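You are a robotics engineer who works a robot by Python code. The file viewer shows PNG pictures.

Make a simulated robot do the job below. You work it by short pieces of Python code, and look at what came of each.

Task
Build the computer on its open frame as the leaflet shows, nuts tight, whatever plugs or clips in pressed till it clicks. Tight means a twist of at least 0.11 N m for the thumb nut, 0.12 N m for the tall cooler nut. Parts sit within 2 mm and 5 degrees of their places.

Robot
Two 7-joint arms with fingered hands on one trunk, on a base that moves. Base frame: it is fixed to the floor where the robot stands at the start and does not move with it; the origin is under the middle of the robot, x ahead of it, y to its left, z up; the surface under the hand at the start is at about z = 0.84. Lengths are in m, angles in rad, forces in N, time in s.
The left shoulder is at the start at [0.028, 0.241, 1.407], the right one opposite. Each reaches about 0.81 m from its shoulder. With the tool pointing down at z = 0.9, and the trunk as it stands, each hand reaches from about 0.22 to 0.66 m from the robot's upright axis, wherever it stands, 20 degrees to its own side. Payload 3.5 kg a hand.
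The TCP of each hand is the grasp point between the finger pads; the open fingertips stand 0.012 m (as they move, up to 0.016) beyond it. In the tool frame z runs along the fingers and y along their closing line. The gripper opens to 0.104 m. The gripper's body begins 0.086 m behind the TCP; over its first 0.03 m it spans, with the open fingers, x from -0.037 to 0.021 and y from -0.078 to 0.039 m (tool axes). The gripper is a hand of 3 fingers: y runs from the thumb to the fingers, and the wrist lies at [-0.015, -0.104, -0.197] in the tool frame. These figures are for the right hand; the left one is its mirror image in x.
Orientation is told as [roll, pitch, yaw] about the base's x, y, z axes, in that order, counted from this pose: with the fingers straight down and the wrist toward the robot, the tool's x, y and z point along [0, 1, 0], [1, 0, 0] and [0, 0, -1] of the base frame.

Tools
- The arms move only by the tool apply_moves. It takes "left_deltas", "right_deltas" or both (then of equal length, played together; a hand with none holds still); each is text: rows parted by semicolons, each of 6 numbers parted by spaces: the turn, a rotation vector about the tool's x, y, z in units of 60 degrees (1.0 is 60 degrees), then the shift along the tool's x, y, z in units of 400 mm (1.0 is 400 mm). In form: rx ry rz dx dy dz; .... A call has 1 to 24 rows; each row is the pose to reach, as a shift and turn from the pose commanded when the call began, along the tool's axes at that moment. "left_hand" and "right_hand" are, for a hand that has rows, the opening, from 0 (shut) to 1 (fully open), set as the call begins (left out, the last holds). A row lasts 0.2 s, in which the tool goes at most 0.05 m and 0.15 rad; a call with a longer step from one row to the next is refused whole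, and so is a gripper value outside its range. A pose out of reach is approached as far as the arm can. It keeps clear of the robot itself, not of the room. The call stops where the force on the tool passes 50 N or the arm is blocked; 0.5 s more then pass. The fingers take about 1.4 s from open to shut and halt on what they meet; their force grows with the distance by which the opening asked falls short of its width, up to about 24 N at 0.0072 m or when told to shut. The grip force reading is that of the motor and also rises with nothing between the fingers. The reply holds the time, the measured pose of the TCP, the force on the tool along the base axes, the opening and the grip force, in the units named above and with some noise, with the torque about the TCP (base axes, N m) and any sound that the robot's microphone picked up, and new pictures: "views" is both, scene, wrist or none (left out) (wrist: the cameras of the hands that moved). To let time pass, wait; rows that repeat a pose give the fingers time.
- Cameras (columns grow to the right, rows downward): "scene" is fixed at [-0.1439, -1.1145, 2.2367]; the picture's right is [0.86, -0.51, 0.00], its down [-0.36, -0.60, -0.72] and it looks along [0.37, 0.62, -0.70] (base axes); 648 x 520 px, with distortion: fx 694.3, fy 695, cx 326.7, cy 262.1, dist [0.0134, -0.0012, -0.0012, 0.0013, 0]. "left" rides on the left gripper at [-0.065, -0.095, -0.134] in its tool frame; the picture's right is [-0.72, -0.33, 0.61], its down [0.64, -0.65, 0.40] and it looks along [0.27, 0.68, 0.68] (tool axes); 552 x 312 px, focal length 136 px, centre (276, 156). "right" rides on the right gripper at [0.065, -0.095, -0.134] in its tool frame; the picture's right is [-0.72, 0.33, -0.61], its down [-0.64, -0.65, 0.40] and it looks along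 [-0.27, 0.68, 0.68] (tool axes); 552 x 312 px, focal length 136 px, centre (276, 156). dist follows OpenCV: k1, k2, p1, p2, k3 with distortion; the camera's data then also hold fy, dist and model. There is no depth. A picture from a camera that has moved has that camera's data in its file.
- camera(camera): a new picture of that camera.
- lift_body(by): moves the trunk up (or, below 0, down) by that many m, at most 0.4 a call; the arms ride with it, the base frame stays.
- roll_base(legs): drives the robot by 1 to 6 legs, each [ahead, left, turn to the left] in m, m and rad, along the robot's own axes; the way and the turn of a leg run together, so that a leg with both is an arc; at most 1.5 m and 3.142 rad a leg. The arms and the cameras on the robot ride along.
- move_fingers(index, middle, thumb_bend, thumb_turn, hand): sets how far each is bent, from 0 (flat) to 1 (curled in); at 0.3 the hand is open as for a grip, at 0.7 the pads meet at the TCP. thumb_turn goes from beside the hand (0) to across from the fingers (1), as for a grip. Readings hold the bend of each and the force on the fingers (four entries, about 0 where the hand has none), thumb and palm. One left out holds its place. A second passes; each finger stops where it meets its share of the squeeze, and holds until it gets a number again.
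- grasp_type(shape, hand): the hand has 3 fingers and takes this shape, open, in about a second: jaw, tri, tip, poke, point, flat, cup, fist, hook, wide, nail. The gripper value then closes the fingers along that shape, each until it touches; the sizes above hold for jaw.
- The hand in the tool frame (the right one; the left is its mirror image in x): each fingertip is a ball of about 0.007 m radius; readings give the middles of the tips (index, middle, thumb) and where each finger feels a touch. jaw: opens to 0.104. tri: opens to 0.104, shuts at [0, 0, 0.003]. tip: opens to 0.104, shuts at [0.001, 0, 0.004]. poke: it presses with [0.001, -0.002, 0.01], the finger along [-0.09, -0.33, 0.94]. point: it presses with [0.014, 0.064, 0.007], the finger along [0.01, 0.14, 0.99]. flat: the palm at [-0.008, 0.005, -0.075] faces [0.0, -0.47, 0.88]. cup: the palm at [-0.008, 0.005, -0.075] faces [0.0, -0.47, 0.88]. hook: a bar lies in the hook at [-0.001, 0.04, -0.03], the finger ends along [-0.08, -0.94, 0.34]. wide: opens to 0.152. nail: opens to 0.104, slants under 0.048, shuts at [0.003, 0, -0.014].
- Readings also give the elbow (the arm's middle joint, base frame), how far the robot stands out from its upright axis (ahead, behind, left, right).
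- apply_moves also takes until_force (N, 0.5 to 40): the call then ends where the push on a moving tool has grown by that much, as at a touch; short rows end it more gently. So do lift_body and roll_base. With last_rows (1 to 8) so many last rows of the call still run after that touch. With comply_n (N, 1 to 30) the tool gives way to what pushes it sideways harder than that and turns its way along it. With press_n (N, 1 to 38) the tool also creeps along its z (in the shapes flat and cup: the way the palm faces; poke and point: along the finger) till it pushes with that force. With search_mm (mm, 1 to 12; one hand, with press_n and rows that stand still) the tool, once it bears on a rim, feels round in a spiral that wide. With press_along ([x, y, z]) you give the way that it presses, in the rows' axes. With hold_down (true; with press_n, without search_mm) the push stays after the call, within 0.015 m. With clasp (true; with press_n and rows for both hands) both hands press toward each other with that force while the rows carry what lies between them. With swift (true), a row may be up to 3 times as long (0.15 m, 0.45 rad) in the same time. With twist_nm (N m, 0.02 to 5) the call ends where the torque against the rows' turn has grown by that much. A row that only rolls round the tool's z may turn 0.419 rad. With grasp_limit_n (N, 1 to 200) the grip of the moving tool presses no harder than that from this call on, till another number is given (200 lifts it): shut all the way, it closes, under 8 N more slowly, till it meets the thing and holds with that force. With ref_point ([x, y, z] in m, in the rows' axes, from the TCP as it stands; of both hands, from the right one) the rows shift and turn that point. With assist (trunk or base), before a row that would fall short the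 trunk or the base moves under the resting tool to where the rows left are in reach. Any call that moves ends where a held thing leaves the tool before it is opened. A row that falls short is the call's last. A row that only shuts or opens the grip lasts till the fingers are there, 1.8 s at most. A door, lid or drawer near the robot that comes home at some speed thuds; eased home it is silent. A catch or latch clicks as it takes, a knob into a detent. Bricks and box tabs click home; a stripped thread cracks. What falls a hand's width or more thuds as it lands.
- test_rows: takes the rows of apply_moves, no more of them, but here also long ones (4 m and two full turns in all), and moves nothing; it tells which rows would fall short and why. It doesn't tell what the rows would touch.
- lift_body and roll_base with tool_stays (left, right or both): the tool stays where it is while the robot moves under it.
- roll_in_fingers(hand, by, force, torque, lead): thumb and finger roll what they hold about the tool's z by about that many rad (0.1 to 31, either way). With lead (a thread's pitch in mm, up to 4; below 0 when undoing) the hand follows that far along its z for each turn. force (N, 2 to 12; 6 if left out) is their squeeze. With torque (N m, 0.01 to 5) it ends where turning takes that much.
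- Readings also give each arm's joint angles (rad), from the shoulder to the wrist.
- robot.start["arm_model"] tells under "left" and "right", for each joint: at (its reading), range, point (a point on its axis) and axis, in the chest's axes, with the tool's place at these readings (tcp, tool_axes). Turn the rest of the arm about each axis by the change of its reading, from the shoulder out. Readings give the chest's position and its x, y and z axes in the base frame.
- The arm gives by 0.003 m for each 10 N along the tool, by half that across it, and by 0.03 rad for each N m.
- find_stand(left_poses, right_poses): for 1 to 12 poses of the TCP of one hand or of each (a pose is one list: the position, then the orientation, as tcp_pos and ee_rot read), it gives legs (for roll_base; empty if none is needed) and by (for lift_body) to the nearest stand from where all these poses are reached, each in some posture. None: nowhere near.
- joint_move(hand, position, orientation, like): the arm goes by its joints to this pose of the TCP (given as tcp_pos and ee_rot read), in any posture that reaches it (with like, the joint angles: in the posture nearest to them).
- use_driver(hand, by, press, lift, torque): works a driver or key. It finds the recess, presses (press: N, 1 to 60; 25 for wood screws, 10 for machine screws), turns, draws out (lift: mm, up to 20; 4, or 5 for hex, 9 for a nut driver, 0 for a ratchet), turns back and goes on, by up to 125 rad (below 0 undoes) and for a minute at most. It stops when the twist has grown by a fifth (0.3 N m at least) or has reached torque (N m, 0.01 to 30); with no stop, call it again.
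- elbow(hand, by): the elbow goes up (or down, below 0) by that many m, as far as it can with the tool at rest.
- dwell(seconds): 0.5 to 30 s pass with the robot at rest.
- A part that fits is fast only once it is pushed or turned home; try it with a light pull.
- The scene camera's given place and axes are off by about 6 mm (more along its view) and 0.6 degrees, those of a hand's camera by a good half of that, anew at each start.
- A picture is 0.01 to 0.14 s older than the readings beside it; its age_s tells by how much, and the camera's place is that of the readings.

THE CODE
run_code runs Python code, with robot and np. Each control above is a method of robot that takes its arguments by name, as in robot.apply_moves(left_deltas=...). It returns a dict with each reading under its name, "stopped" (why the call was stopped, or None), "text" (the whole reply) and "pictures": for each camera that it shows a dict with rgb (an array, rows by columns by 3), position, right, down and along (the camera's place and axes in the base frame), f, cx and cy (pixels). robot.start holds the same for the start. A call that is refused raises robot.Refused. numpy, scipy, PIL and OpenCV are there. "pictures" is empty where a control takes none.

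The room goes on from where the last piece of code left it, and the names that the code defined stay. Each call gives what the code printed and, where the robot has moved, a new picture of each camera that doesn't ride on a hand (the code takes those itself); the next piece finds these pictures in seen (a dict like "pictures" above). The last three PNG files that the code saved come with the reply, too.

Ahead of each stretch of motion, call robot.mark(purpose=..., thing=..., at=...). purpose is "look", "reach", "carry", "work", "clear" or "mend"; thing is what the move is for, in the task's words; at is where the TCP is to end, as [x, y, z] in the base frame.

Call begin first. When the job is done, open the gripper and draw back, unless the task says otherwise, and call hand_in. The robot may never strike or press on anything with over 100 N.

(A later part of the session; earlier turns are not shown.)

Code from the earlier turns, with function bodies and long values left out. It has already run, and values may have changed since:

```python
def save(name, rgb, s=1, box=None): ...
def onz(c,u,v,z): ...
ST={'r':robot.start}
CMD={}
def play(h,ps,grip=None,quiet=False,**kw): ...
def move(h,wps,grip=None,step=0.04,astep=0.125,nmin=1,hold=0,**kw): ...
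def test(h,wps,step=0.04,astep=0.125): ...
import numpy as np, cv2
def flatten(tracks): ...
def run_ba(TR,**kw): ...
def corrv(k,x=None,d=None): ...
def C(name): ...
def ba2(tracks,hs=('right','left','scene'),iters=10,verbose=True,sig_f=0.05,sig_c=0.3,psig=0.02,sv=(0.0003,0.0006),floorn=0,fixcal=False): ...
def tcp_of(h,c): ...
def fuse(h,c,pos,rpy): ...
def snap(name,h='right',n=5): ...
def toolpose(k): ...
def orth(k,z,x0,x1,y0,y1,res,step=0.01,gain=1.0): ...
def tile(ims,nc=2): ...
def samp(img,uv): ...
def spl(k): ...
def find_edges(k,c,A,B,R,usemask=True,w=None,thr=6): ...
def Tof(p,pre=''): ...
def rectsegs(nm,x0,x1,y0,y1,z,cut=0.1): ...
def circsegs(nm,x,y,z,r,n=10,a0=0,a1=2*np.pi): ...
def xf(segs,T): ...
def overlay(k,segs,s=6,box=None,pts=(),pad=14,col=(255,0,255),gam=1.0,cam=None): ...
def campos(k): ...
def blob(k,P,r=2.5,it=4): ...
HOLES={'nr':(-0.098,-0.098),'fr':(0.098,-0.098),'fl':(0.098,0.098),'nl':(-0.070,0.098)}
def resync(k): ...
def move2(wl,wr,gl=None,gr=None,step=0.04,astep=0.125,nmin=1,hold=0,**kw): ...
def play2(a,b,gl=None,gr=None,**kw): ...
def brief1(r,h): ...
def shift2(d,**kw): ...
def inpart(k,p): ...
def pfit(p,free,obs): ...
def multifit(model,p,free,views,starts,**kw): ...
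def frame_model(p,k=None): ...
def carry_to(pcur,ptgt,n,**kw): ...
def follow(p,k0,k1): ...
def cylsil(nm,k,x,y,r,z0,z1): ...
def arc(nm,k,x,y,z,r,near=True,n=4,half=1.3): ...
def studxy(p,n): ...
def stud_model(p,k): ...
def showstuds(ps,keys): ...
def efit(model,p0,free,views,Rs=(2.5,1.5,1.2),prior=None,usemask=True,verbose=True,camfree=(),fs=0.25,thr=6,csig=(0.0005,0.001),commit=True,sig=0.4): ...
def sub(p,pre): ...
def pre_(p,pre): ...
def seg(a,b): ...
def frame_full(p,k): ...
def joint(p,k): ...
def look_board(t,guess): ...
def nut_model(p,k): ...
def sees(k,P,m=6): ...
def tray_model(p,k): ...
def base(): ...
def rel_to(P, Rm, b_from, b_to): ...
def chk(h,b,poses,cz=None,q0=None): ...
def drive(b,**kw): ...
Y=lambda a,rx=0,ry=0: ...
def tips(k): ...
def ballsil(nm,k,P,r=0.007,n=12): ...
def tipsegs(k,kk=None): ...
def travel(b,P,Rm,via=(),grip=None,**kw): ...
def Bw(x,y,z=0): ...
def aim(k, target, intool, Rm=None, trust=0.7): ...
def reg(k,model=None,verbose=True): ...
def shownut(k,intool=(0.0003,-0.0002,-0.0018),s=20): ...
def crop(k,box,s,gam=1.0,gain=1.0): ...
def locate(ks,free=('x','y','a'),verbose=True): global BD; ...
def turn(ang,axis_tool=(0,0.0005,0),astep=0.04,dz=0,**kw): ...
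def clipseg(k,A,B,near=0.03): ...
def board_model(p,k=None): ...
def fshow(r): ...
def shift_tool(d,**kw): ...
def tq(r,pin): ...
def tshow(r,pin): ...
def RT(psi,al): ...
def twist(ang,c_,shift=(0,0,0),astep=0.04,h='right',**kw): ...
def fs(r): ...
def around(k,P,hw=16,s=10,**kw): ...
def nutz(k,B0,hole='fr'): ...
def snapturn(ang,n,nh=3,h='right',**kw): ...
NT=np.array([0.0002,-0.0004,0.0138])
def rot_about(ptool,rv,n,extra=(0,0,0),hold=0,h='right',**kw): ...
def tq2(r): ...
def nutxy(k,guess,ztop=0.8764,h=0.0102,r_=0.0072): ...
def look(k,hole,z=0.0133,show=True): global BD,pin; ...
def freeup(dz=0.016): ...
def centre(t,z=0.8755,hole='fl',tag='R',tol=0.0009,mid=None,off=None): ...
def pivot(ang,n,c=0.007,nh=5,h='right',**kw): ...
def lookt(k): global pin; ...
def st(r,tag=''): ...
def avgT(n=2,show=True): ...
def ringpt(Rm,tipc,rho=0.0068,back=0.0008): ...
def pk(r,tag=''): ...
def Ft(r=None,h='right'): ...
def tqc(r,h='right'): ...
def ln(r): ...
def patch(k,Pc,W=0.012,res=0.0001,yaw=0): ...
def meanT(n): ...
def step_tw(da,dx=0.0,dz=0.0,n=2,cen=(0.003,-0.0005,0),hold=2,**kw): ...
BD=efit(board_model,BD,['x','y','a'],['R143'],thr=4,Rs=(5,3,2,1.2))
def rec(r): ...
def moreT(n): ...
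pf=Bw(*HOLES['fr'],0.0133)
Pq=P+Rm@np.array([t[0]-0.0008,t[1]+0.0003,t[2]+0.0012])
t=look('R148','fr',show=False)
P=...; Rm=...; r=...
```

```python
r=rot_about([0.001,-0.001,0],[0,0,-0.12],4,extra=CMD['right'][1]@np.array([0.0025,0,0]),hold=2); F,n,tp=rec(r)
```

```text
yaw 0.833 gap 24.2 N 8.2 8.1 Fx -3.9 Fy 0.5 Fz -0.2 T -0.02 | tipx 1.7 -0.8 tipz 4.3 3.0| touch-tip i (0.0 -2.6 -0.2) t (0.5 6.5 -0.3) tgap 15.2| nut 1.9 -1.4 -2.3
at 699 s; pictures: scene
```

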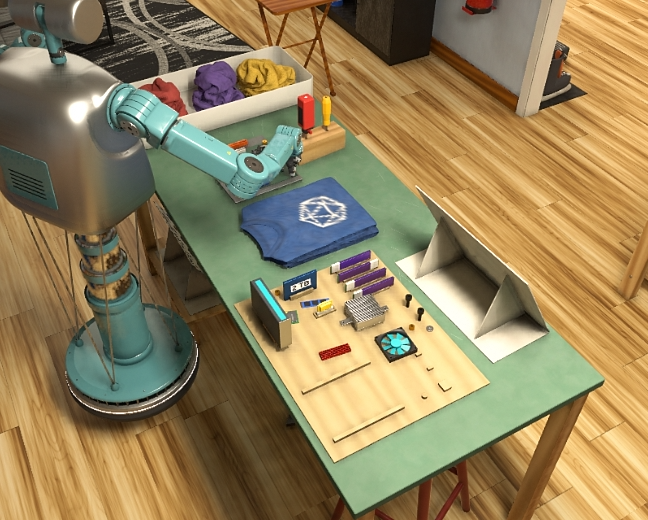

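```python
r=rot_about([0.001,-0.001,0],[0,0,-0.15],4,extra=CMD['right'][1]@np.array([-0.0012,0,0]),hold=2); F,n,tp=rec(r); print(r['right joints allow a turn about the tool\'s z of'] if 'right joints allow a turn about the tool\'s z of' in r else '')
```

```text
yaw 0.686 gap 26.9 N 3.3 3.3 Fx -0.3 Fy 0.9 Fz 0.1 T 0.01 | tipx 0.8 1.4 tipz 3.6 3.0| touch-tip i (-0.1 -5.0 0.8) t (-0.6 8.0 0.1) tgap 13.9| nut 1.8 -1.6 -2.1 
[2.793, -1.571]
at 701 s; pictures: scene
```

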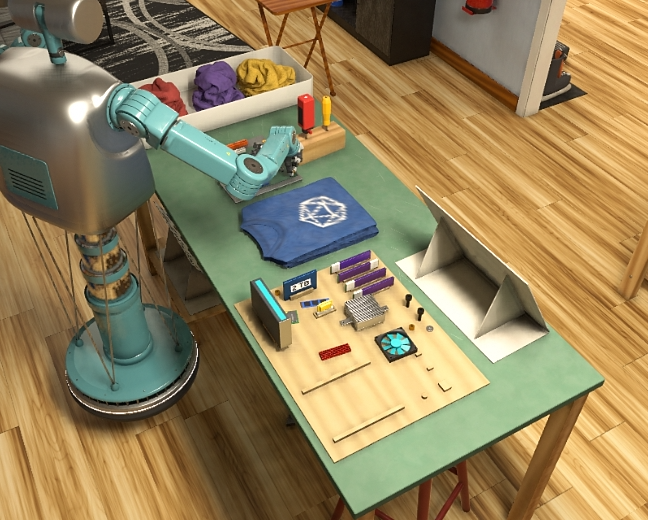

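```python
P,Rm=CMD['right']; r=play('right',[(P,Rm)]*4,grip=0.0,quiet=True,grasp_limit_n=14); F,n,tp=rec(r); print(r['right_finger_force'])
if r['right_finger forces'][0]<9:
    r=rot_about([0.001,-0.001,0],[0,0,-0.04],2,extra=[0,0,-0.0012],hold=4); F,n,tp=rec(r); print(r['right_finger_force'])
```

```text
yaw 0.686 gap 24.5 N 6.1 5.8 Fx -0.2 Fy 0.3 Fz -0.0 T 0.02 | tipx 1.2 1.3 tipz 4.4 3.6| touch-tip i (-0.4 -5.0 -0.1) t (0.2 5.3 -0.2) tgap 14.2| nut 1.8 -1.7 -1.9 
6.6
yaw 0.645 gap 23.4 N 13.1 11.8 Fx -1.5 Fy 1.0 Fz -1.2 T 0.02 | tipx 1.2 0.4 tipz 4.4 3.1| touch-tip i (0.1 -4.9 -0.7) t (-0.3 4.3 -0.6) tgap 14.3| nut 1.1 -1.8 -2.4 
14.2
at 703 s; pictures: scene
```

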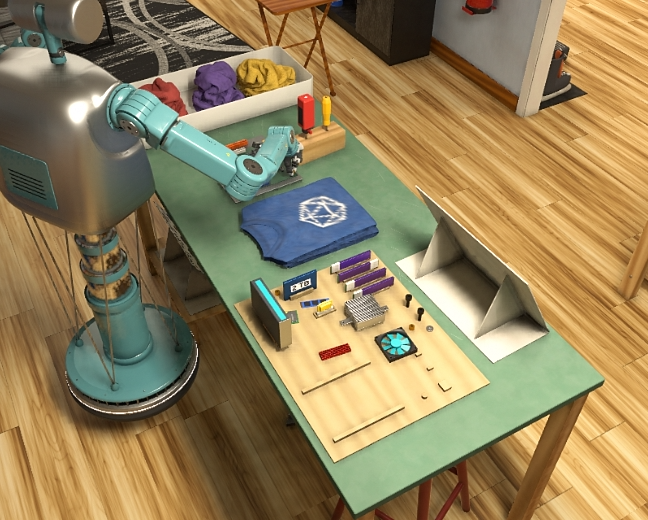

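```python
r=rot_about([0.001,-0.001,0],[0,0,-0.16],6,extra=CMD['right'][1]@np.array([-0.0005,0,0]),hold=2); F,n,tp=rec(r); moreT(1)
```

```text
yaw 0.480 gap 22.8 N 16.4 13.1 Fx 1.0 Fy 2.7 Fz -2.0 T 0.06 | tipx 1.2 -0.5 tipz 4.0 1.9| touch-tip i (-0.7 -3.3 0.8) t (0.1 5.8 1.6) tgap 13.7| nut 0.8 -1.7 -2.6 
yaw 0.480 gap 22.8 N 16.4 13.0 Fx 0.9 Fy 2.8 Fz -2.1 T 0.05 | tipx 1.2 -0.5 tipz 4.0 1.9| touch-tip i (-0.8 -3.0 0.9) t (0.4 5.6 1.2) tgap 14.2| nut 0.8 -1.7 -2.6 
     T [0.06, 0.05] mean 0.055
at 705 s; pictures: scene
```

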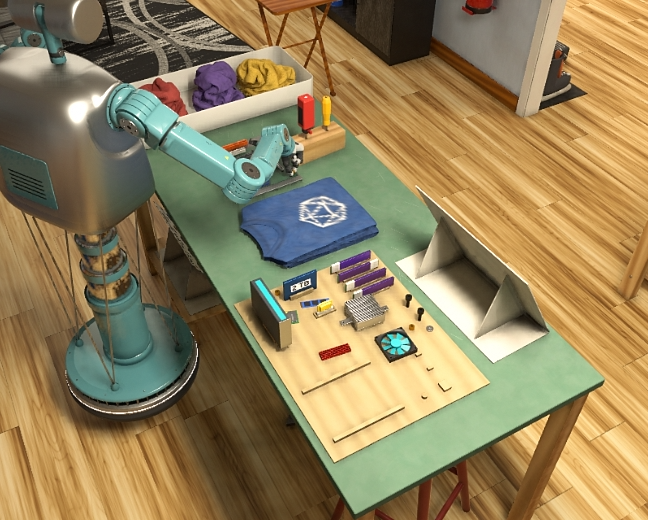

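```python
P,Rm=CMD['right']; r=play('right',[(P,Rm)]*3,grip=0.0,quiet=True,grasp_limit_n=19); F,n,tp=rec(r)
r=rot_about([0.001,-0.001,0],[0,0,-0.08],3,extra=CMD['right'][1]@np.array([0.0004,0.001,0]),hold=2); F,n,tp=rec(r)
if abs(F[0])<3.5:
    P,Rm=CMD['right']; r=play('right',[(P,Rm)]*4,grip=0.0,quiet=True,grasp_limit_n=200); F,n,tp=rec(r); moreT(1)
```

```text
yaw 0.481 gap 22.4 N 22.1 18.6 Fx 0.4 Fy 2.5 Fz -1.7 T 0.03 | tipx 1.2 0.3 tipz 4.0 1.7| touch-tip i (-0.6 -3.5 0.8) t (0.0 5.3 -0.1) tgap 13.6| nut 1.2 -1.5 -2.6 
yaw 0.401 gap 21.5 N 22.5 19.1 Fx 0.1 Fy 1.5 Fz -2.8 T 0.08 | tipx 1.2 -0.2 tipz 4.0 2.2| touch-tip i (-0.9 -2.6 1.1) t (0.4 4.5 0.0) tgap 14.4| nut 0.6 -1.8 -2.7 
yaw 0.401 gap 21.5 N 25.2 22.8 Fx -0.1 Fy 1.3 Fz -3.0 T 0.12 | tipx 1.2 -0.2 tipz 4.0 2.2| touch-tip i (1.3 -2.7 0.5) t (0.3 4.4 -0.2) tgap 14.6| nut 0.8 -1.9 -2.7 
yaw 0.401 gap 21.5 N 25.2 22.7 Fx -0.6 Fy 1.1 Fz -3.0 T 0.11 | tipx 1.2 -0.2 tipz 4.0 2.2| touch-tip i (0.7 -2.3 1.2) t (0.7 4.4 -0.1) tgap 14.9| nut 0.8 -1.9 -2.7 
     T [0.12, 0.11] mean 0.115
at 708 s; pictures: scene
```

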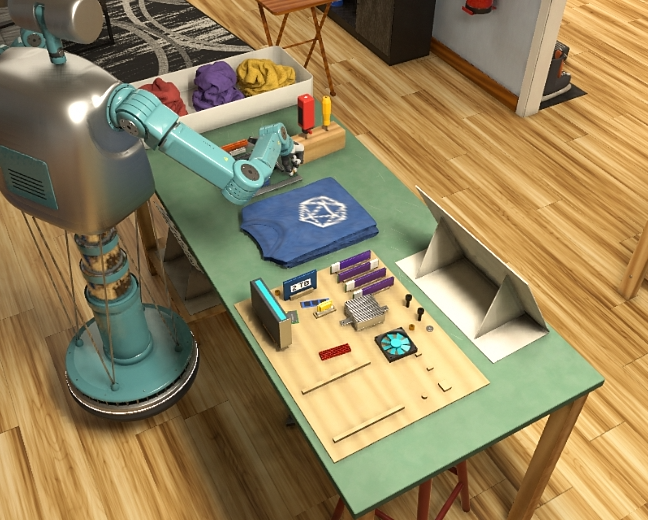

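```python
r=rot_about([0.001,-0.001,0],[0,0,-0.07],3,extra=CMD['right'][1]@np.array([0.0003,0.0005,-0.0005]),hold=2); F,n,tp=rec(r); moreT(2)
```

```text
yaw 0.338 gap 22.4 N 25.0 25.4 Fx -0.5 Fy -1.5 Fz -4.1 T 0.14 | tipx 0.8 -1.4 tipz 4.5 3.2| touch-tip i (-0.4 -2.8 -1.1) t (1.3 6.3 0.5) tgap 13.3| nut 0.6 -2.3 -0.6 
yaw 0.338 gap 22.4 N 25.2 25.8 Fx -0.7 Fy -1.9 Fz -4.1 T 0.16 | tipx 0.8 -1.4 tipz 4.5 3.2| touch-tip i (-0.8 -3.4 -0.3) t (2.0 4.9 -0.2) tgap 14.1| nut 0.6 -2.2 -0.6 
     T [0.14, 0.12, 0.16] mean 0.140
at 711 s; pictures: scene
```

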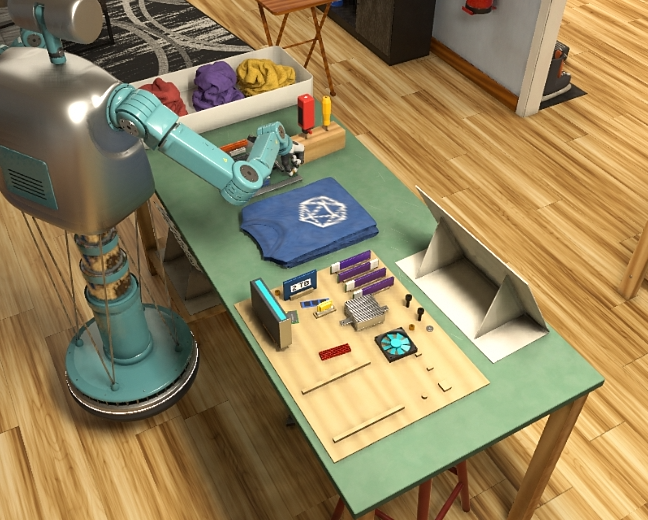

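```python
r=rot_about([0.001,-0.001,0],[0,0,-0.035],2,extra=CMD['right'][1]@np.array([0.0002,0,0]),hold=2); F,n,tp=rec(r); moreT(1)
```

```text
yaw 0.304 gap 22.4 N 23.9 25.0 Fx -1.8 Fy -1.2 Fz -3.5 T 0.16 | tipx 1.2 -1.4 tipz 4.7 3.2| touch-tip i (0.2 -3.5 0.1) t (2.1 5.9 -0.9) tgap 13.0| nut 1.0 -2.2 -0.4 
yaw 0.304 gap 22.3 N 23.8 25.0 Fx -1.9 Fy -1.8 Fz -3.4 T 0.14 | tipx 1.2 0.5 tipz 4.7 3.0| touch-tip i (-0.1 -3.6 0.8) t (1.0 5.1 0.2) tgap 13.6| nut 1.0 -2.2 -0.4 
     T [0.16, 0.14] mean 0.150
at 712 s; pictures: scene
```

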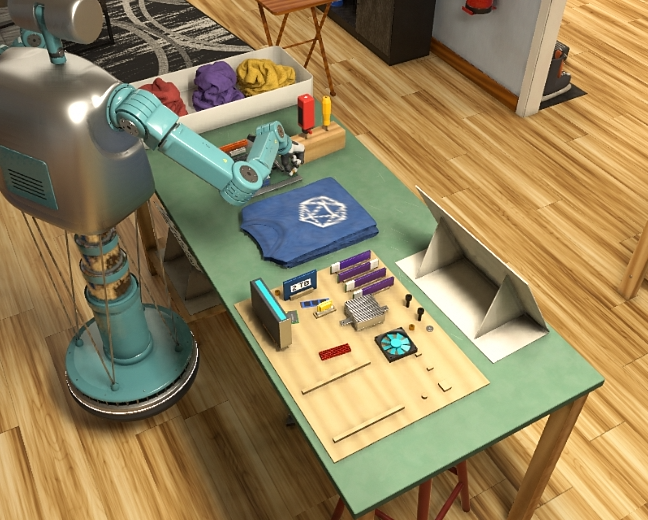

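```python
P,Rm=CMD['right']
robot.mark(purpose='clear',thing='thumb nut',at=[0.68,0.49,0.93])
r=play('right',[(P,Rm)]*2,grip=0.24,quiet=True); print(r['right_gripper_width'],r['right_finger forces'])
r=move('right',[(P+[0,0,0.028],Rm),(np.array([0.66,0.45,0.96]),Y(0.6))],step=0.03,quiet=True); print(r['stopped'])
snap('R149'); locate(['R149']); snap('S149','scene',8)
save('a.png',orth('S149',0.8475,0.30,0.78,-0.32,0.12,0.0004,step=0.05))
save('b.png',tile([crop('R84',(0,0,552,312),2),crop('R85',(0,0,552,312),2)],1))
```

```text
0.0286 [0.1, 0.1, 0.0, 0.1, 0.0, 0.0]
None
n 363 med px 0.103 x=0.5978(0.0) y=0.6002(0.0) a=0.0118(0.4)
at 716 s; pictures: scene, a.png, b.png
```

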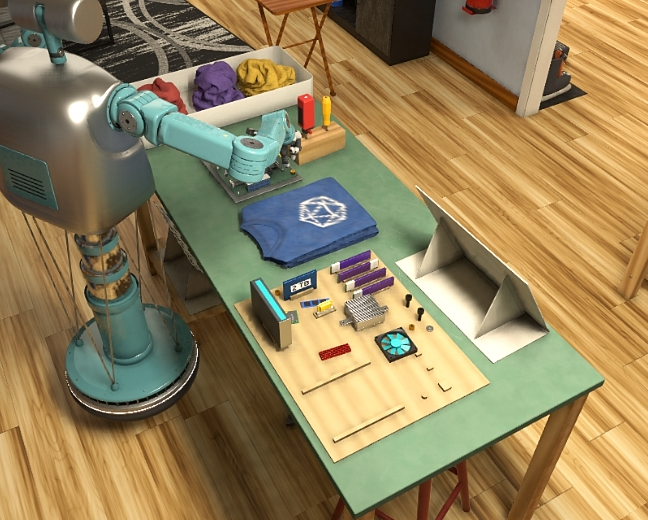

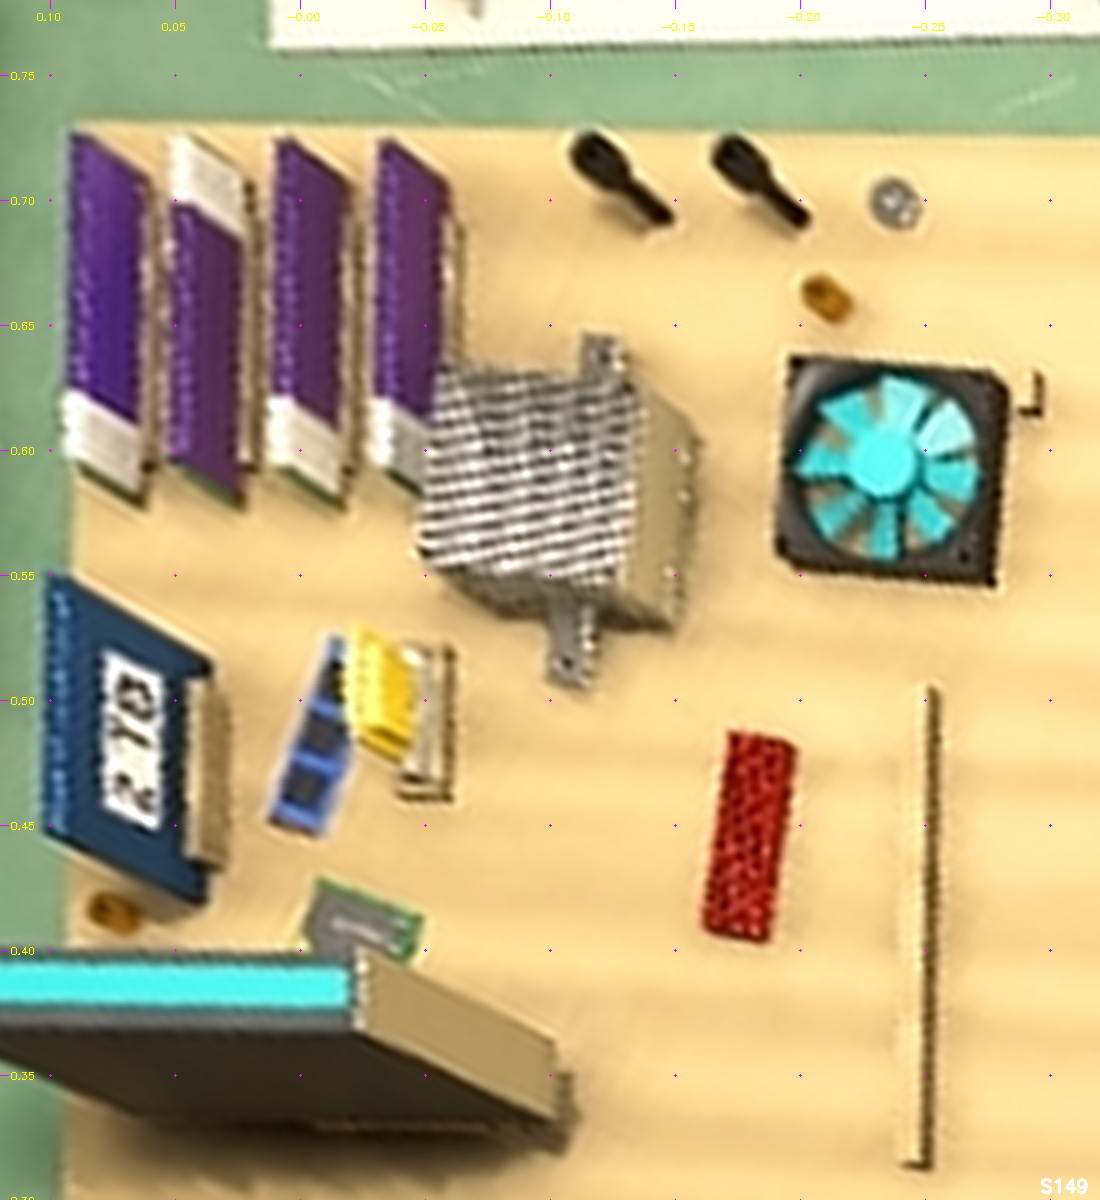

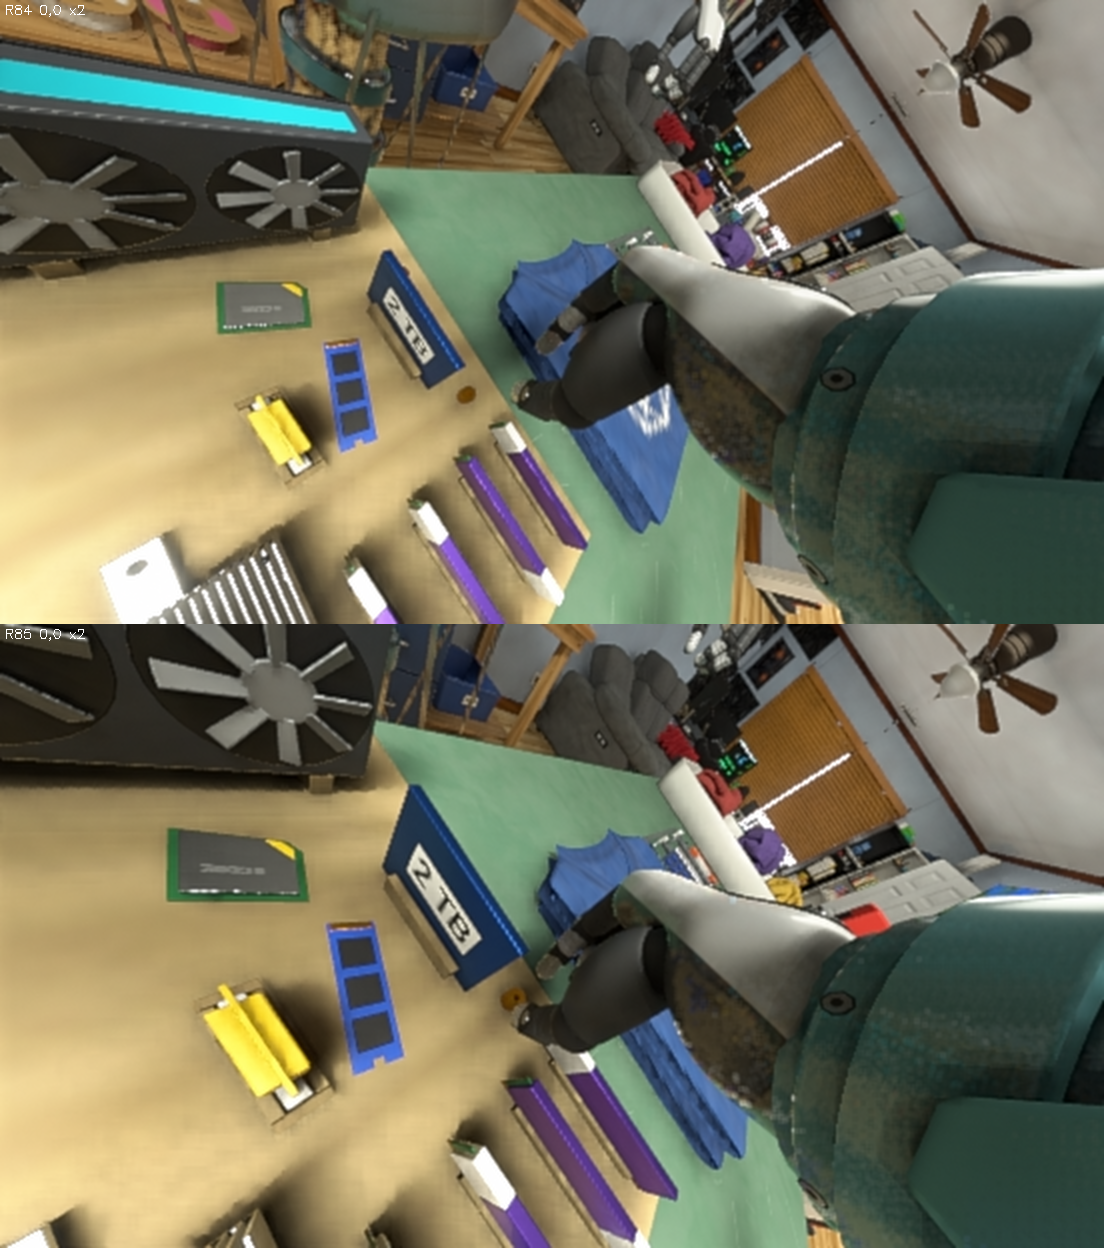

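```python
N4=np.array([0.656,-0.2158,0.8605]); print(base(),ST['r']['chest position'],ST['r']['right_joint angles'])
for b in [(0.06,0.1,0.0),(0.06,0.0,0.2),(0.06,0.1,0.2),(0.06,0.15,-0.1),(0.07,-0.05,0.3)]:
    print(b); chk('right',b,[(N4+[0,0,0.08],Y(1.8)),(N4,Y(1.9))])
pn=Bw(*HOLES['nr'],0.0133); print(pn)
for b in [(0.06,0.5,0.5),(0.06,0.5,0.2),(0.05,0.4,0.5),(0.05,0.6,0.2)]:
    print(b); chk('right',b,[(pn,Y(2.05)),(pn,Y(1.35))])
import inspect
print(ST['r']['stands out'])
```

```text
[0.0653 0.6008 0.551 ] [0.0864, 0.613, 1.2813] [-0.04, 1.431, -0.188, 1.936, 1.023, -0.747, 0.51]
(0.06, 0.1, 0.0)
   [ 0.656 -0.216  0.94 ] err 0.0424 [ 1.27  0.31 -0.44  0.2   1.08 -1.57 -2.05] marg 0.16 elb [ 0.37 -0.22  1.21]
   [ 0.656 -0.216  0.86 ] err 0.0626 [ 1.15  0.29 -0.44  0.2   1.07 -1.44 -2.19] marg 0.16 elb [ 0.36 -0.22  1.18]
(0.06, 0.0, 0.2)
   [ 0.656 -0.216  0.94 ] err 0.0001 [ 1.24  0.39 -0.52  0.21  1.24 -1.63 -1.92] marg 0.17 elb [ 0.43 -0.27  1.21]
   [ 0.656 -0.216  0.86 ] err 0.022 [ 1.11  0.36 -0.52  0.2   1.24 -1.48 -2.08] marg 0.16 elb [ 0.42 -0.27  1.17]
(0.06, 0.1, 0.2)
   [ 0.656 -0.216  0.94 ] err 0.0151 [ 1.22  0.54 -0.43  0.2   1.17 -1.67 -2.07] marg 0.16 elb [ 0.42 -0.22  1.21]
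   [ 0.656 -0.216  0.86 ] err 0.0358 [ 1.09  0.51 -0.42  0.2   1.16 -1.53 -2.21] marg 0.16 elb [ 0.41 -0.22  1.17]
(0.06, 0.15, -0.1)
   [ 0.656 -0.216  0.94 ] err 0.067 [ 1.29  0.28 -0.45  0.2   1.06 -1.52 -2.11] marg 0.16 elb [ 0.34 -0.19  1.22]
   [ 0.656 -0.216  0.86 ] err 0.0864 [ 1.17  0.25 -0.46  0.2   1.04 -1.4  -2.25] marg 0.16 elb [ 0.34 -0.18  1.18]
(0.07, -0.05, 0.3)
   [ 0.656 -0.216  0.94 ] err 0.0 [ 0.9   0.61 -0.49  0.9   1.41 -1.62 -1.51] marg 0.39 elb [ 0.42 -0.36  1.14]
   [ 0.656 -0.216  0.86 ] err 0.0 [ 1.03  0.43 -0.56  0.32  1.34 -1.52 -1.95] marg 0.29 elb [ 0.44 -0.3   1.15]
[0.501  0.5011 0.8766]
(0.06, 0.5, 0.5)
   [0.501 0.501 0.877] err 0.0 [ 0.46  0.75 -0.63  1.67  1.42 -1.29 -1.1 ] marg 0.72 elb [0.4  0.19 1.08]
   [0.501 0.501 0.877] err 0.0 [ 0.13  0.68 -0.36  1.96  0.9  -1.14 -0.35] marg 0.55 elb [0.33 0.17 1.04]
(0.06, 0.5, 0.2)
   [0.501 0.501 0.877] err 0.0 [ 0.74  0.35 -0.8   1.3   1.32 -1.44 -1.27] marg 0.56 elb [0.35 0.23 1.07]
   [0.501 0.501 0.877] err 0.0 [ 0.46  0.38 -0.61  1.67  0.88 -1.25 -0.54] marg 0.76 elb [0.29 0.2  1.03]
(0.05, 0.4, 0.5)
   [0.501 0.501 0.877] err 0.0 [ 0.66  0.49 -0.75  1.43  1.3  -1.3  -1.04] marg 0.71 elb [0.41 0.18 1.07]
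   [0.501 0.501 0.877] err 0.0 [ 0.38  0.44 -0.54  1.76  0.74 -1.2  -0.27] marg 0.75 elb [0.35 0.16 1.03]
(0.05, 0.6, 0.2)
   [0.501 0.501 0.877] err 0.0 [ 0.66  0.55 -0.69  1.37  1.42 -1.52 -1.41] marg 0.49 elb [0.33 0.27 1.08]
   [0.501 0.501 0.877] err 0.0 [ 0.36  0.59 -0.46  1.72  1.09 -1.24 -0.71] marg 0.76 elb [0.26 0.24 1.05]
[0.478, 0.24, 0.53, 0.604]
at 716 s; pictures: none, as the robot has not moved
```

```python
for b in [(0.06,0.1,0.0),(0.06,0.2,0.0),(0.06,0.2,-0.2),(0.06,0.1,0.2),(0.06,0.05,-0.2),(0.06,0.15,-0.4)]:
    print(b); chk('right',b,[(N4+[0,0,0.08],Y(-0.5)),(N4,Y(-0.65))])
pn=Bw(*HOLES['nl'],0.0133); print(pn)
for b in [(0.06,0.6,0.55),(0.06,0.7,0.2),(0.06,0.6,0.3),(0.06,0.55,0.6)]:
    print(b); chk('right',b,[(pn,Y(0.65)),(pn,Y(-0.1))])
o=orth('S149',0.863,0.53,0.73,-0.30,-0.12,0.0002,step=0.02); save('a.png',o)
```

```text
(0.06, 0.1, 0.0)
   [ 0.656 -0.216  0.94 ] err 0.0 [ 0.79  0.5  -0.63  1.33  0.28 -1.37  0.91] marg 0.64 elb [ 0.3  -0.27  1.1 ]
   [ 0.656 -0.216  0.86 ] err 0.0 [ 0.75  0.39 -0.67  1.09  0.13 -1.22  1.09] marg 0.78 elb [ 0.3  -0.24  1.08]
(0.06, 0.2, 0.0)
   [ 0.656 -0.216  0.94 ] err 0.0 [ 0.79  0.65 -0.56  1.21  0.42 -1.21  0.74] marg 0.8 elb [ 0.28 -0.21  1.12]
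   [ 0.656 -0.216  0.86 ] err 0.0 [ 0.76  0.53 -0.6   0.97  0.26 -1.06  0.92] marg 0.93 elb [ 0.29 -0.18  1.1 ]
(0.06, 0.2, -0.2)
   [ 0.656 -0.216  0.94 ] err 0.0 [ 1.03  0.32 -0.69  0.83  0.38 -1.08  0.61] marg 0.72 elb [ 0.28 -0.17  1.14]
   [ 0.656 -0.216  0.86 ] err 0.0 [ 1.1   0.12 -0.73  0.28  0.27 -0.76  0.77] marg 0.25 elb [ 0.31 -0.11  1.16]
(0.06, 0.1, 0.2)
   [ 0.656 -0.216  0.94 ] err 0.0 [ 0.56  0.79 -0.48  1.59  0.36 -1.42  1.04] marg 0.58 elb [ 0.31 -0.3   1.1 ]
   [ 0.656 -0.216  0.86 ] err 0.0 [ 0.52  0.67 -0.53  1.38  0.19 -1.31  1.2 ] marg 0.69 elb [ 0.31 -0.27  1.08]
(0.06, 0.05, -0.2)
   [ 0.656 -0.216  0.94 ] err 0.0 [ 0.97  0.12 -0.78  1.    0.19 -1.28  0.89] marg 0.52 elb [ 0.29 -0.26  1.12]
   [ 0.656 -0.216  0.86 ] err 0.0 [ 0.97 -0.01 -0.82  0.62  0.07 -1.07  1.1 ] marg 0.39 elb [ 0.3  -0.22  1.12]
(0.06, 0.15, -0.4)
   [ 0.656 -0.216  0.94 ] err 0.0058 [ 1.27 -0.16 -0.75  0.2   0.34 -0.8   0.55] marg 0.16 elb [ 0.28 -0.13  1.21]
   [ 0.656 -0.216  0.86 ] err 0.029 [ 1.12 -0.17 -0.79  0.2   0.13 -0.68  0.88] marg 0.16 elb [ 0.27 -0.12  1.17]
[0.5267 0.6974 0.8766]
(0.06, 0.6, 0.55)
   [0.527 0.697 0.877] err 0.0 [ 0.37  0.52 -0.71  1.91  0.22 -1.3   0.71] marg 0.61 elb [0.38 0.36 1.03]
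   [0.527 0.697 0.877] err 0.0 [ 0.38  0.22 -0.69  1.78 -0.23 -1.74  1.25] marg 0.27 elb [0.34 0.43 1.01]
(0.06, 0.7, 0.2)
   [0.527 0.697 0.877] err 0.0 [ 0.49  0.44 -0.81  1.79  0.39 -1.18  0.42] marg 0.72 elb [0.3  0.39 1.04]
   [0.527 0.697 0.877] err 0.0 [ 0.42  0.18 -0.78  1.75 -0.16 -1.59  1.05] marg 0.42 elb [0.28 0.46 1.01]
(0.06, 0.6, 0.3)
   [0.527 0.697 0.877] err 0.0 [ 0.55  0.27 -0.86  1.66  0.25 -1.24  0.55] marg 0.67 elb [0.33 0.37 1.03]
   [0.527 0.697 0.877] err 0.0 [ 0.52  0.01 -0.84  1.53 -0.23 -1.62  1.18] marg 0.39 elb [0.31 0.44 1.02]
(0.06, 0.55, 0.6)
   [0.527 0.697 0.877] err 0.0 [ 0.44  0.43 -0.74  1.82  0.17 -1.33  0.75] marg 0.68 elb [0.39 0.35 1.03]
   [0.527 0.697 0.877] err 0.0 [ 0.45  0.15 -0.72  1.65 -0.25 -1.75  1.3 ] marg 0.26 elb [0.35 0.43 1.02]
at 716 s; pictures: a.png
```

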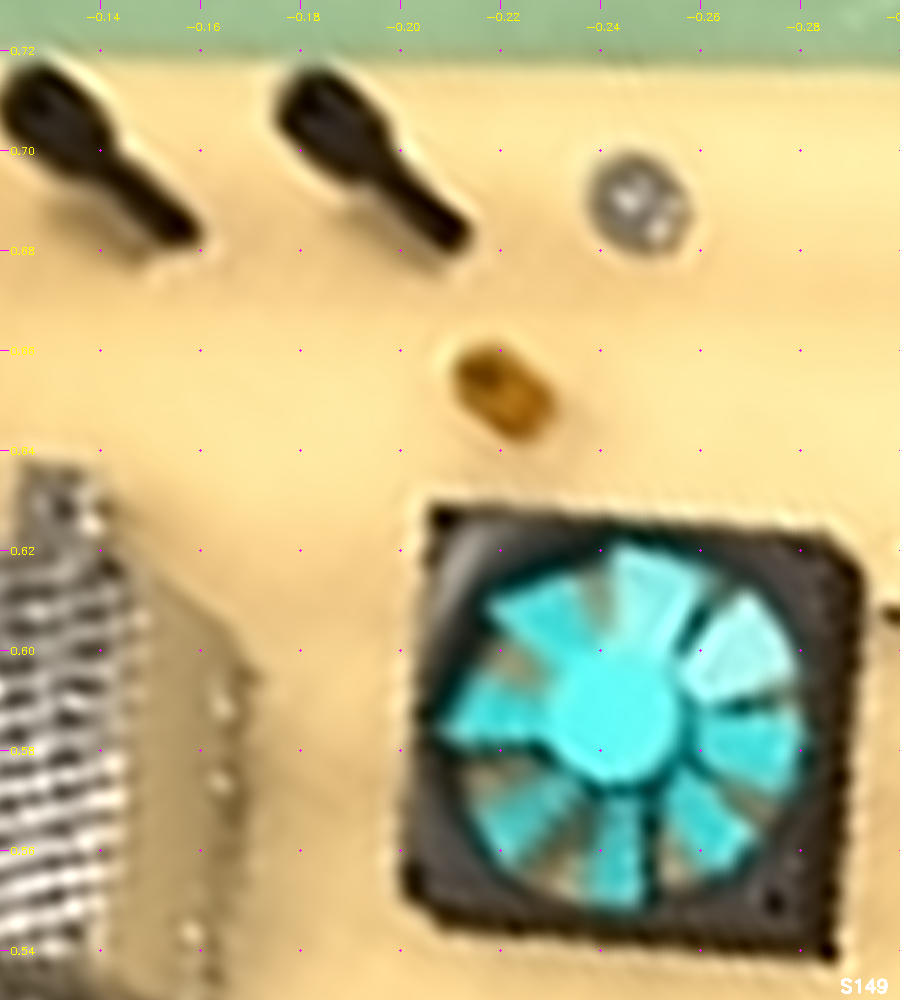

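```python
robot.mark(purpose='reach',thing='thumb nut',at=N4.round(3).tolist())
r=drive((0.06,0.2,0.1))
Rm=Y(-0.85); print(test('right',[(N4+[0,0,0.05],Rm),(N4,Rm)]))
r=move('right',[(N4+[-0.02,0,0.085],Y(-0.7)),(N4+[0,0,0.045],Rm)],grip=0.22,quiet=True); print(r['stopped'],r['right_gripper_width'])
snap('R150'); P,Ra=toolpose('R150'); n4,sc=nutxy('R150',N4,0.8607); print(n4,sc,Ra.T@(n4-P))
save('a.png',overlay('R150',{},5,box=(170,100,370,260),pts=[n4,N4]))
```

```text
base [0.0586, 0.2062, 0.095] stop None
    right P [ 0.5315 -0.1903  0.9625] rpy [0.001 0.003 0.146] F [0.1, 1.0, 0.7] T [0.02, -0.01, 0.02] w 0.0286 gf 0.0 [0.0, 0.0, 0.0, 0.1, 0.0, 0.0]
every row is in reach
right fingertips at the last pose, as now bent (base frame): [[0.668, -0.231, 0.856], [0.646, -0.219, 0.907], [0.641, -0.201, 0.857]]
None 0.0234
[ 0.6574 -0.2163  0.8607] 132.83295382166014 [0.0024 0.0003 0.0448]
at 721 s; pictures: scene, a.png
```

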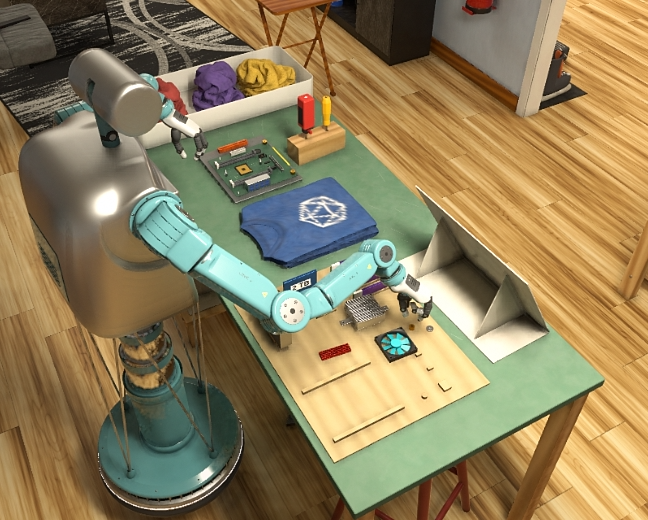

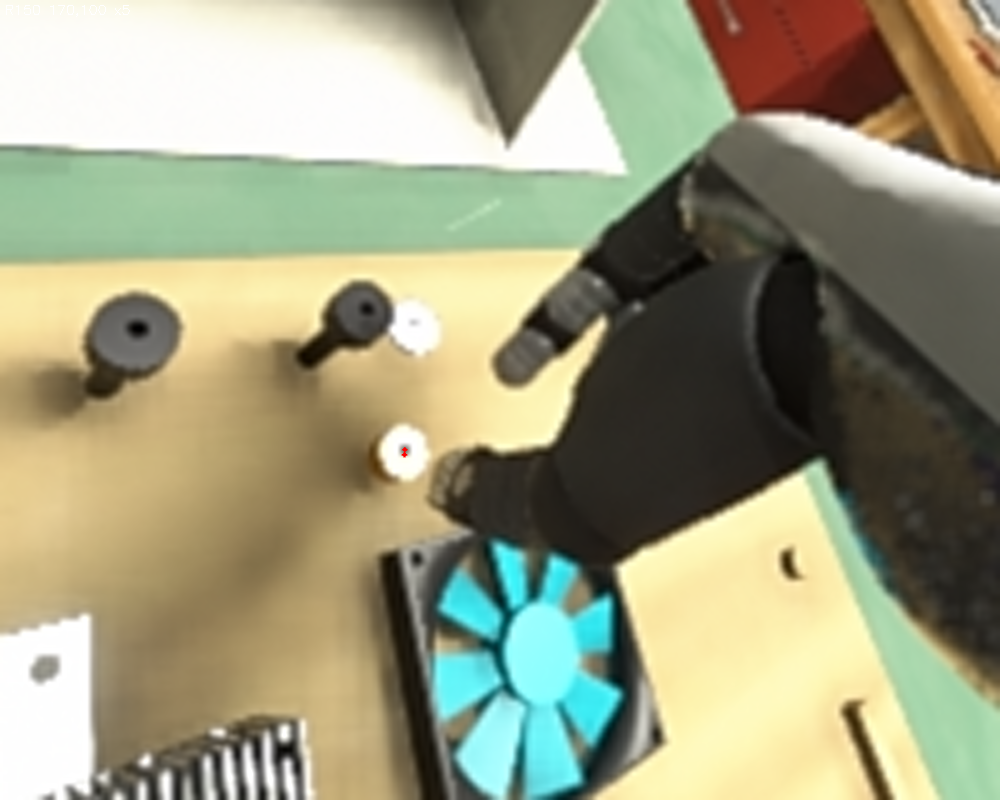

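```python
Pq=aim('R150',n4,np.array([0.0008,0,0.0]),Rm); print(Pq)
r=move('right',[(Pq+[0,0,0.02],Rm),(Pq,Rm)],step=0.012,quiet=True); print(r['right_finger forces'],r['right_wrist_force'])
snap('R151'); P,Ra=toolpose('R151'); n4b,sc=nutxy('R151',n4,0.8607); t=Ra.T@(n4b-P); print(n4b,sc,t)
if abs(t[0]-0.0008)<0.002 and abs(t[1])<0.003 and abs(t[2])<0.002:
    P,Rm=CMD['right']; r=play('right',[(P,Rm)]*4,grip=0.0,quiet=True,grasp_limit_n=7); pin=n4b; rec(r)
    if r['right_finger forces'][0]>2:
        robot.mark(purpose='carry',thing='thumb nut',at=[0.527,0.697,0.88])
        r=move('right',[(P+[0,0,0.03],Rm),(P+[-0.02,0,0.07],Rm),(np.array([0.56,-0.16,0.96]),Y(-0.1))],step=0.03,quiet=True); print(r['stopped'],r['right_finger forces'],r['right_gripper_width'])
        snap('R152'); save('a.png',crop('R152',(230,150,310,215),10))
```

```text
[ 0.6572 -0.2154  0.8607]
[0.1, 0.0, 0.0, 0.0, 0.0, 0.0] [0.3, 0.5, 0.7]
[ 0.6561 -0.2145  0.8607] 80.62219871132729 [ 0.0008 -0.0008  0.0005]
yaw -0.849 gap 24.3 N 5.3 5.6 Fx -0.2 Fy -0.1 Fz -0.2 T -0.01 | tipx -0.1 -0.6 tipz 3.8 3.3| touch-tip i (2.5 -4.1 0.9) t (1.8 5.4 -0.4) tgap 14.8| nut 1.6 -0.7 0.2 
None [5.3, 0.0, 0.1, 0.0, 5.6, 0.1] 0.0117
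at 726 s; pictures: scene, a.png
```

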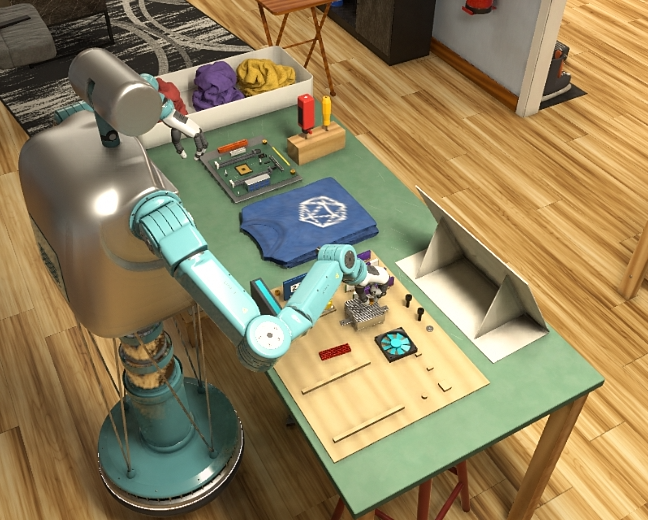

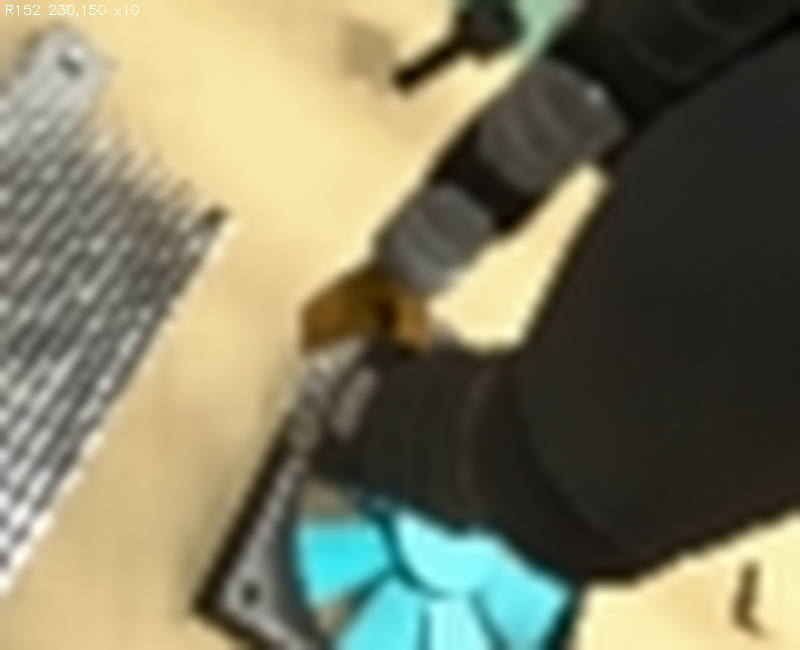

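```python
def intool(k,u,v,zt):
    c=C(k); P,Ra=toolpose(k); A=onz(c,u,v,P[2]-0.05); o=np.array(c['position']); d=Ra.T@(A-o); o=Ra.T@(o-P); return o+d*(zt-o[2])/d[2]
P,Ra=toolpose('R152'); g=P+Ra@np.array([0.002,-0.0007,0.0003]); h_,sc=nutxy('R152',g,g[2]); print(Ra.T@(h_-P),sc,intool('R152',268.6,181.0,0.0003),ST['r']['right_touch'],NT)
pn=Bw(*HOLES['nl'],0.008)
b=(0.06,0.66,0.3)
r=drive(b)
print(r['right_finger forces'])
Rm=Y(0.55); r=move('right',[(pn+[0,-0.03,0.07],Y(0.45)),(pn+[0,0,0.035],Rm)],quiet=True); print(r['stopped'],r['right_finger forces'],r['right_touch'])
snap('R153'); BD=efit(board_model,BD,['x','y','a'],['R153'],thr=4,Rs=(6,3,2,1.2)); pn=Bw(*HOLES['nl'],0.008); P,Ra=toolpose('R153')
save('a.png',overlay('R153',board_model(BD),6,box=(200,120,380,260),pts=[pn,Bw(*HOLES['nl'],0.0),P+Ra@np.array([0.002,-0.0007,0.0003])]))
```

```text
[0.002  0.001  0.0003] 50.48654117082752 [0.0014 0.0017 0.0003] [[0.0023, 0.0084, 0.0038], None, [0.0007, -0.0058, 0.0027]] [ 0.0002 -0.0004  0.0138]
base [0.0627, 0.6513, 0.301] stop None
    right P [0.6257 0.3965 0.9613] rpy [ 0.002 -0.002  0.102] F [0.5, 0.2, -0.3] T [-0.01, -0.01, 0.04] w 0.0129 gf 3.3 [2.2, 0.1, 0.0, 0.0, 2.3, 0.0]
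[2.2, 0.1, 0.0, 0.0, 2.3, 0.0]
None [2.8, 0.1, 0.1, 0.0, 3.1, 0.1] [[0.003, 0.0078, 0.004], None, [0.0003, -0.0068, 0.0027]]
n 107 med px 0.07 x=0.5986(0.1) y=0.5995(0.1) a=0.0085(1.2)
at 731 s; pictures: scene, a.png
```

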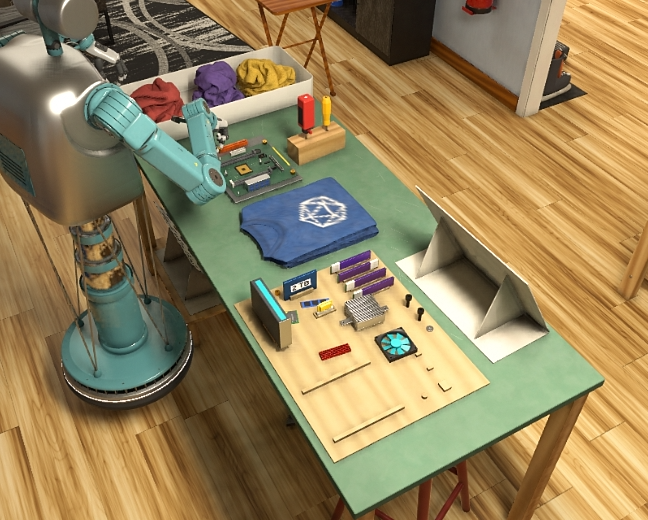

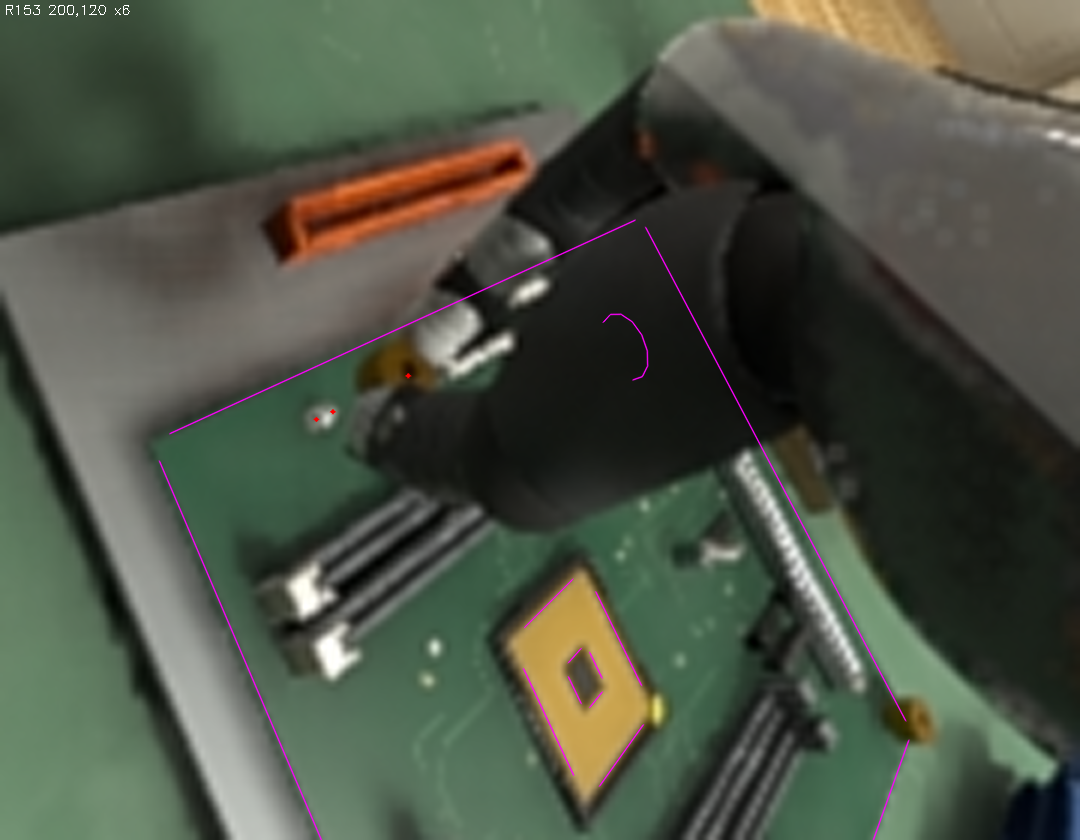

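```python
def ringpts(c,Rm,r,n=16): return [c+Rm@np.array([r*np.cos(t),r*np.sin(t),0]) for t in np.linspace(0,2*np.pi,n,endpoint=False)]
nt=np.array([0.0018,0.0007,0.0003])
pts=ringpts(P+Ra@nt,Ra,0.0072)+ringpts(P+Ra@(nt+[0,0,0.0132]),Ra,0.0072)+[P+Ra@nt]
P2,Ra2=toolpose('R152'); pts2=ringpts(P2+Ra2@nt,Ra2,0.0072)+ringpts(P2+Ra2@(nt+[0,0,0.0132]),Ra2,0.0072)+[P2+Ra2@nt]
save('a.png',tile([overlay('R153',{},18,box=(248,168,280,196),pts=pts+[pn,Bw(*HOLES['nl'],0.0)],gam=0.7),overlay('R152',{},18,box=(248,168,280,196),pts=pts2,gam=0.7)]))
```

```text
at 731 s; pictures: a.png
```

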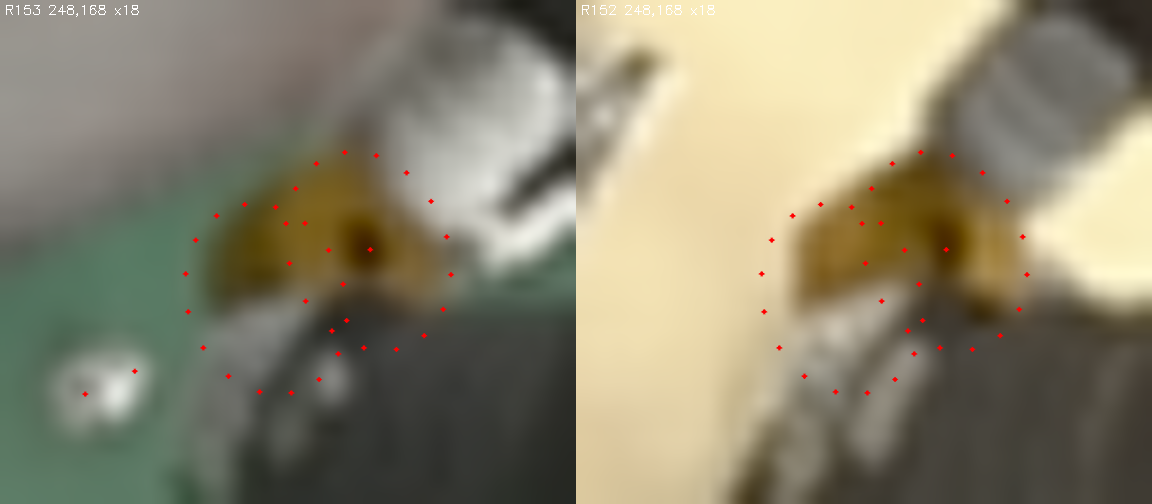

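```python
NT=np.array([0.0018,0.0008,0.0135])
Pq=aim('R153',pn+[0,0,0.004],NT,Rm); r=move('right',[(Pq,Rm)],step=0.008,quiet=True)
snap('R154'); BD=efit(board_model,BD,['x','y','a'],['R153','R154'],thr=4,Rs=(3,2,1.2)); pn=Bw(*HOLES['nl'],0.008); P,Ra=toolpose('R154'); d=pn-(P+Ra@NT); print(d*1e3,r['right_finger forces'])
pts=ringpts(P+Ra@nt,Ra,0.0072)+[P+Ra@nt,P+Ra@NT]
save('a.png',overlay('R154',{},18,box=(248,168,280,196),pts=pts+[pn,Bw(*HOLES['nl'],0.0)],gam=0.7))
```

```text
n 210 med px 0.171 x=0.5988(0.1) y=0.5994(0.1) a=0.0081(1.2)
[-0.9628  0.7637 -4.6245] [4.1, 0.0, 0.0, 0.0, 4.3, 0.1]
at 733 s; pictures: scene, a.png
```

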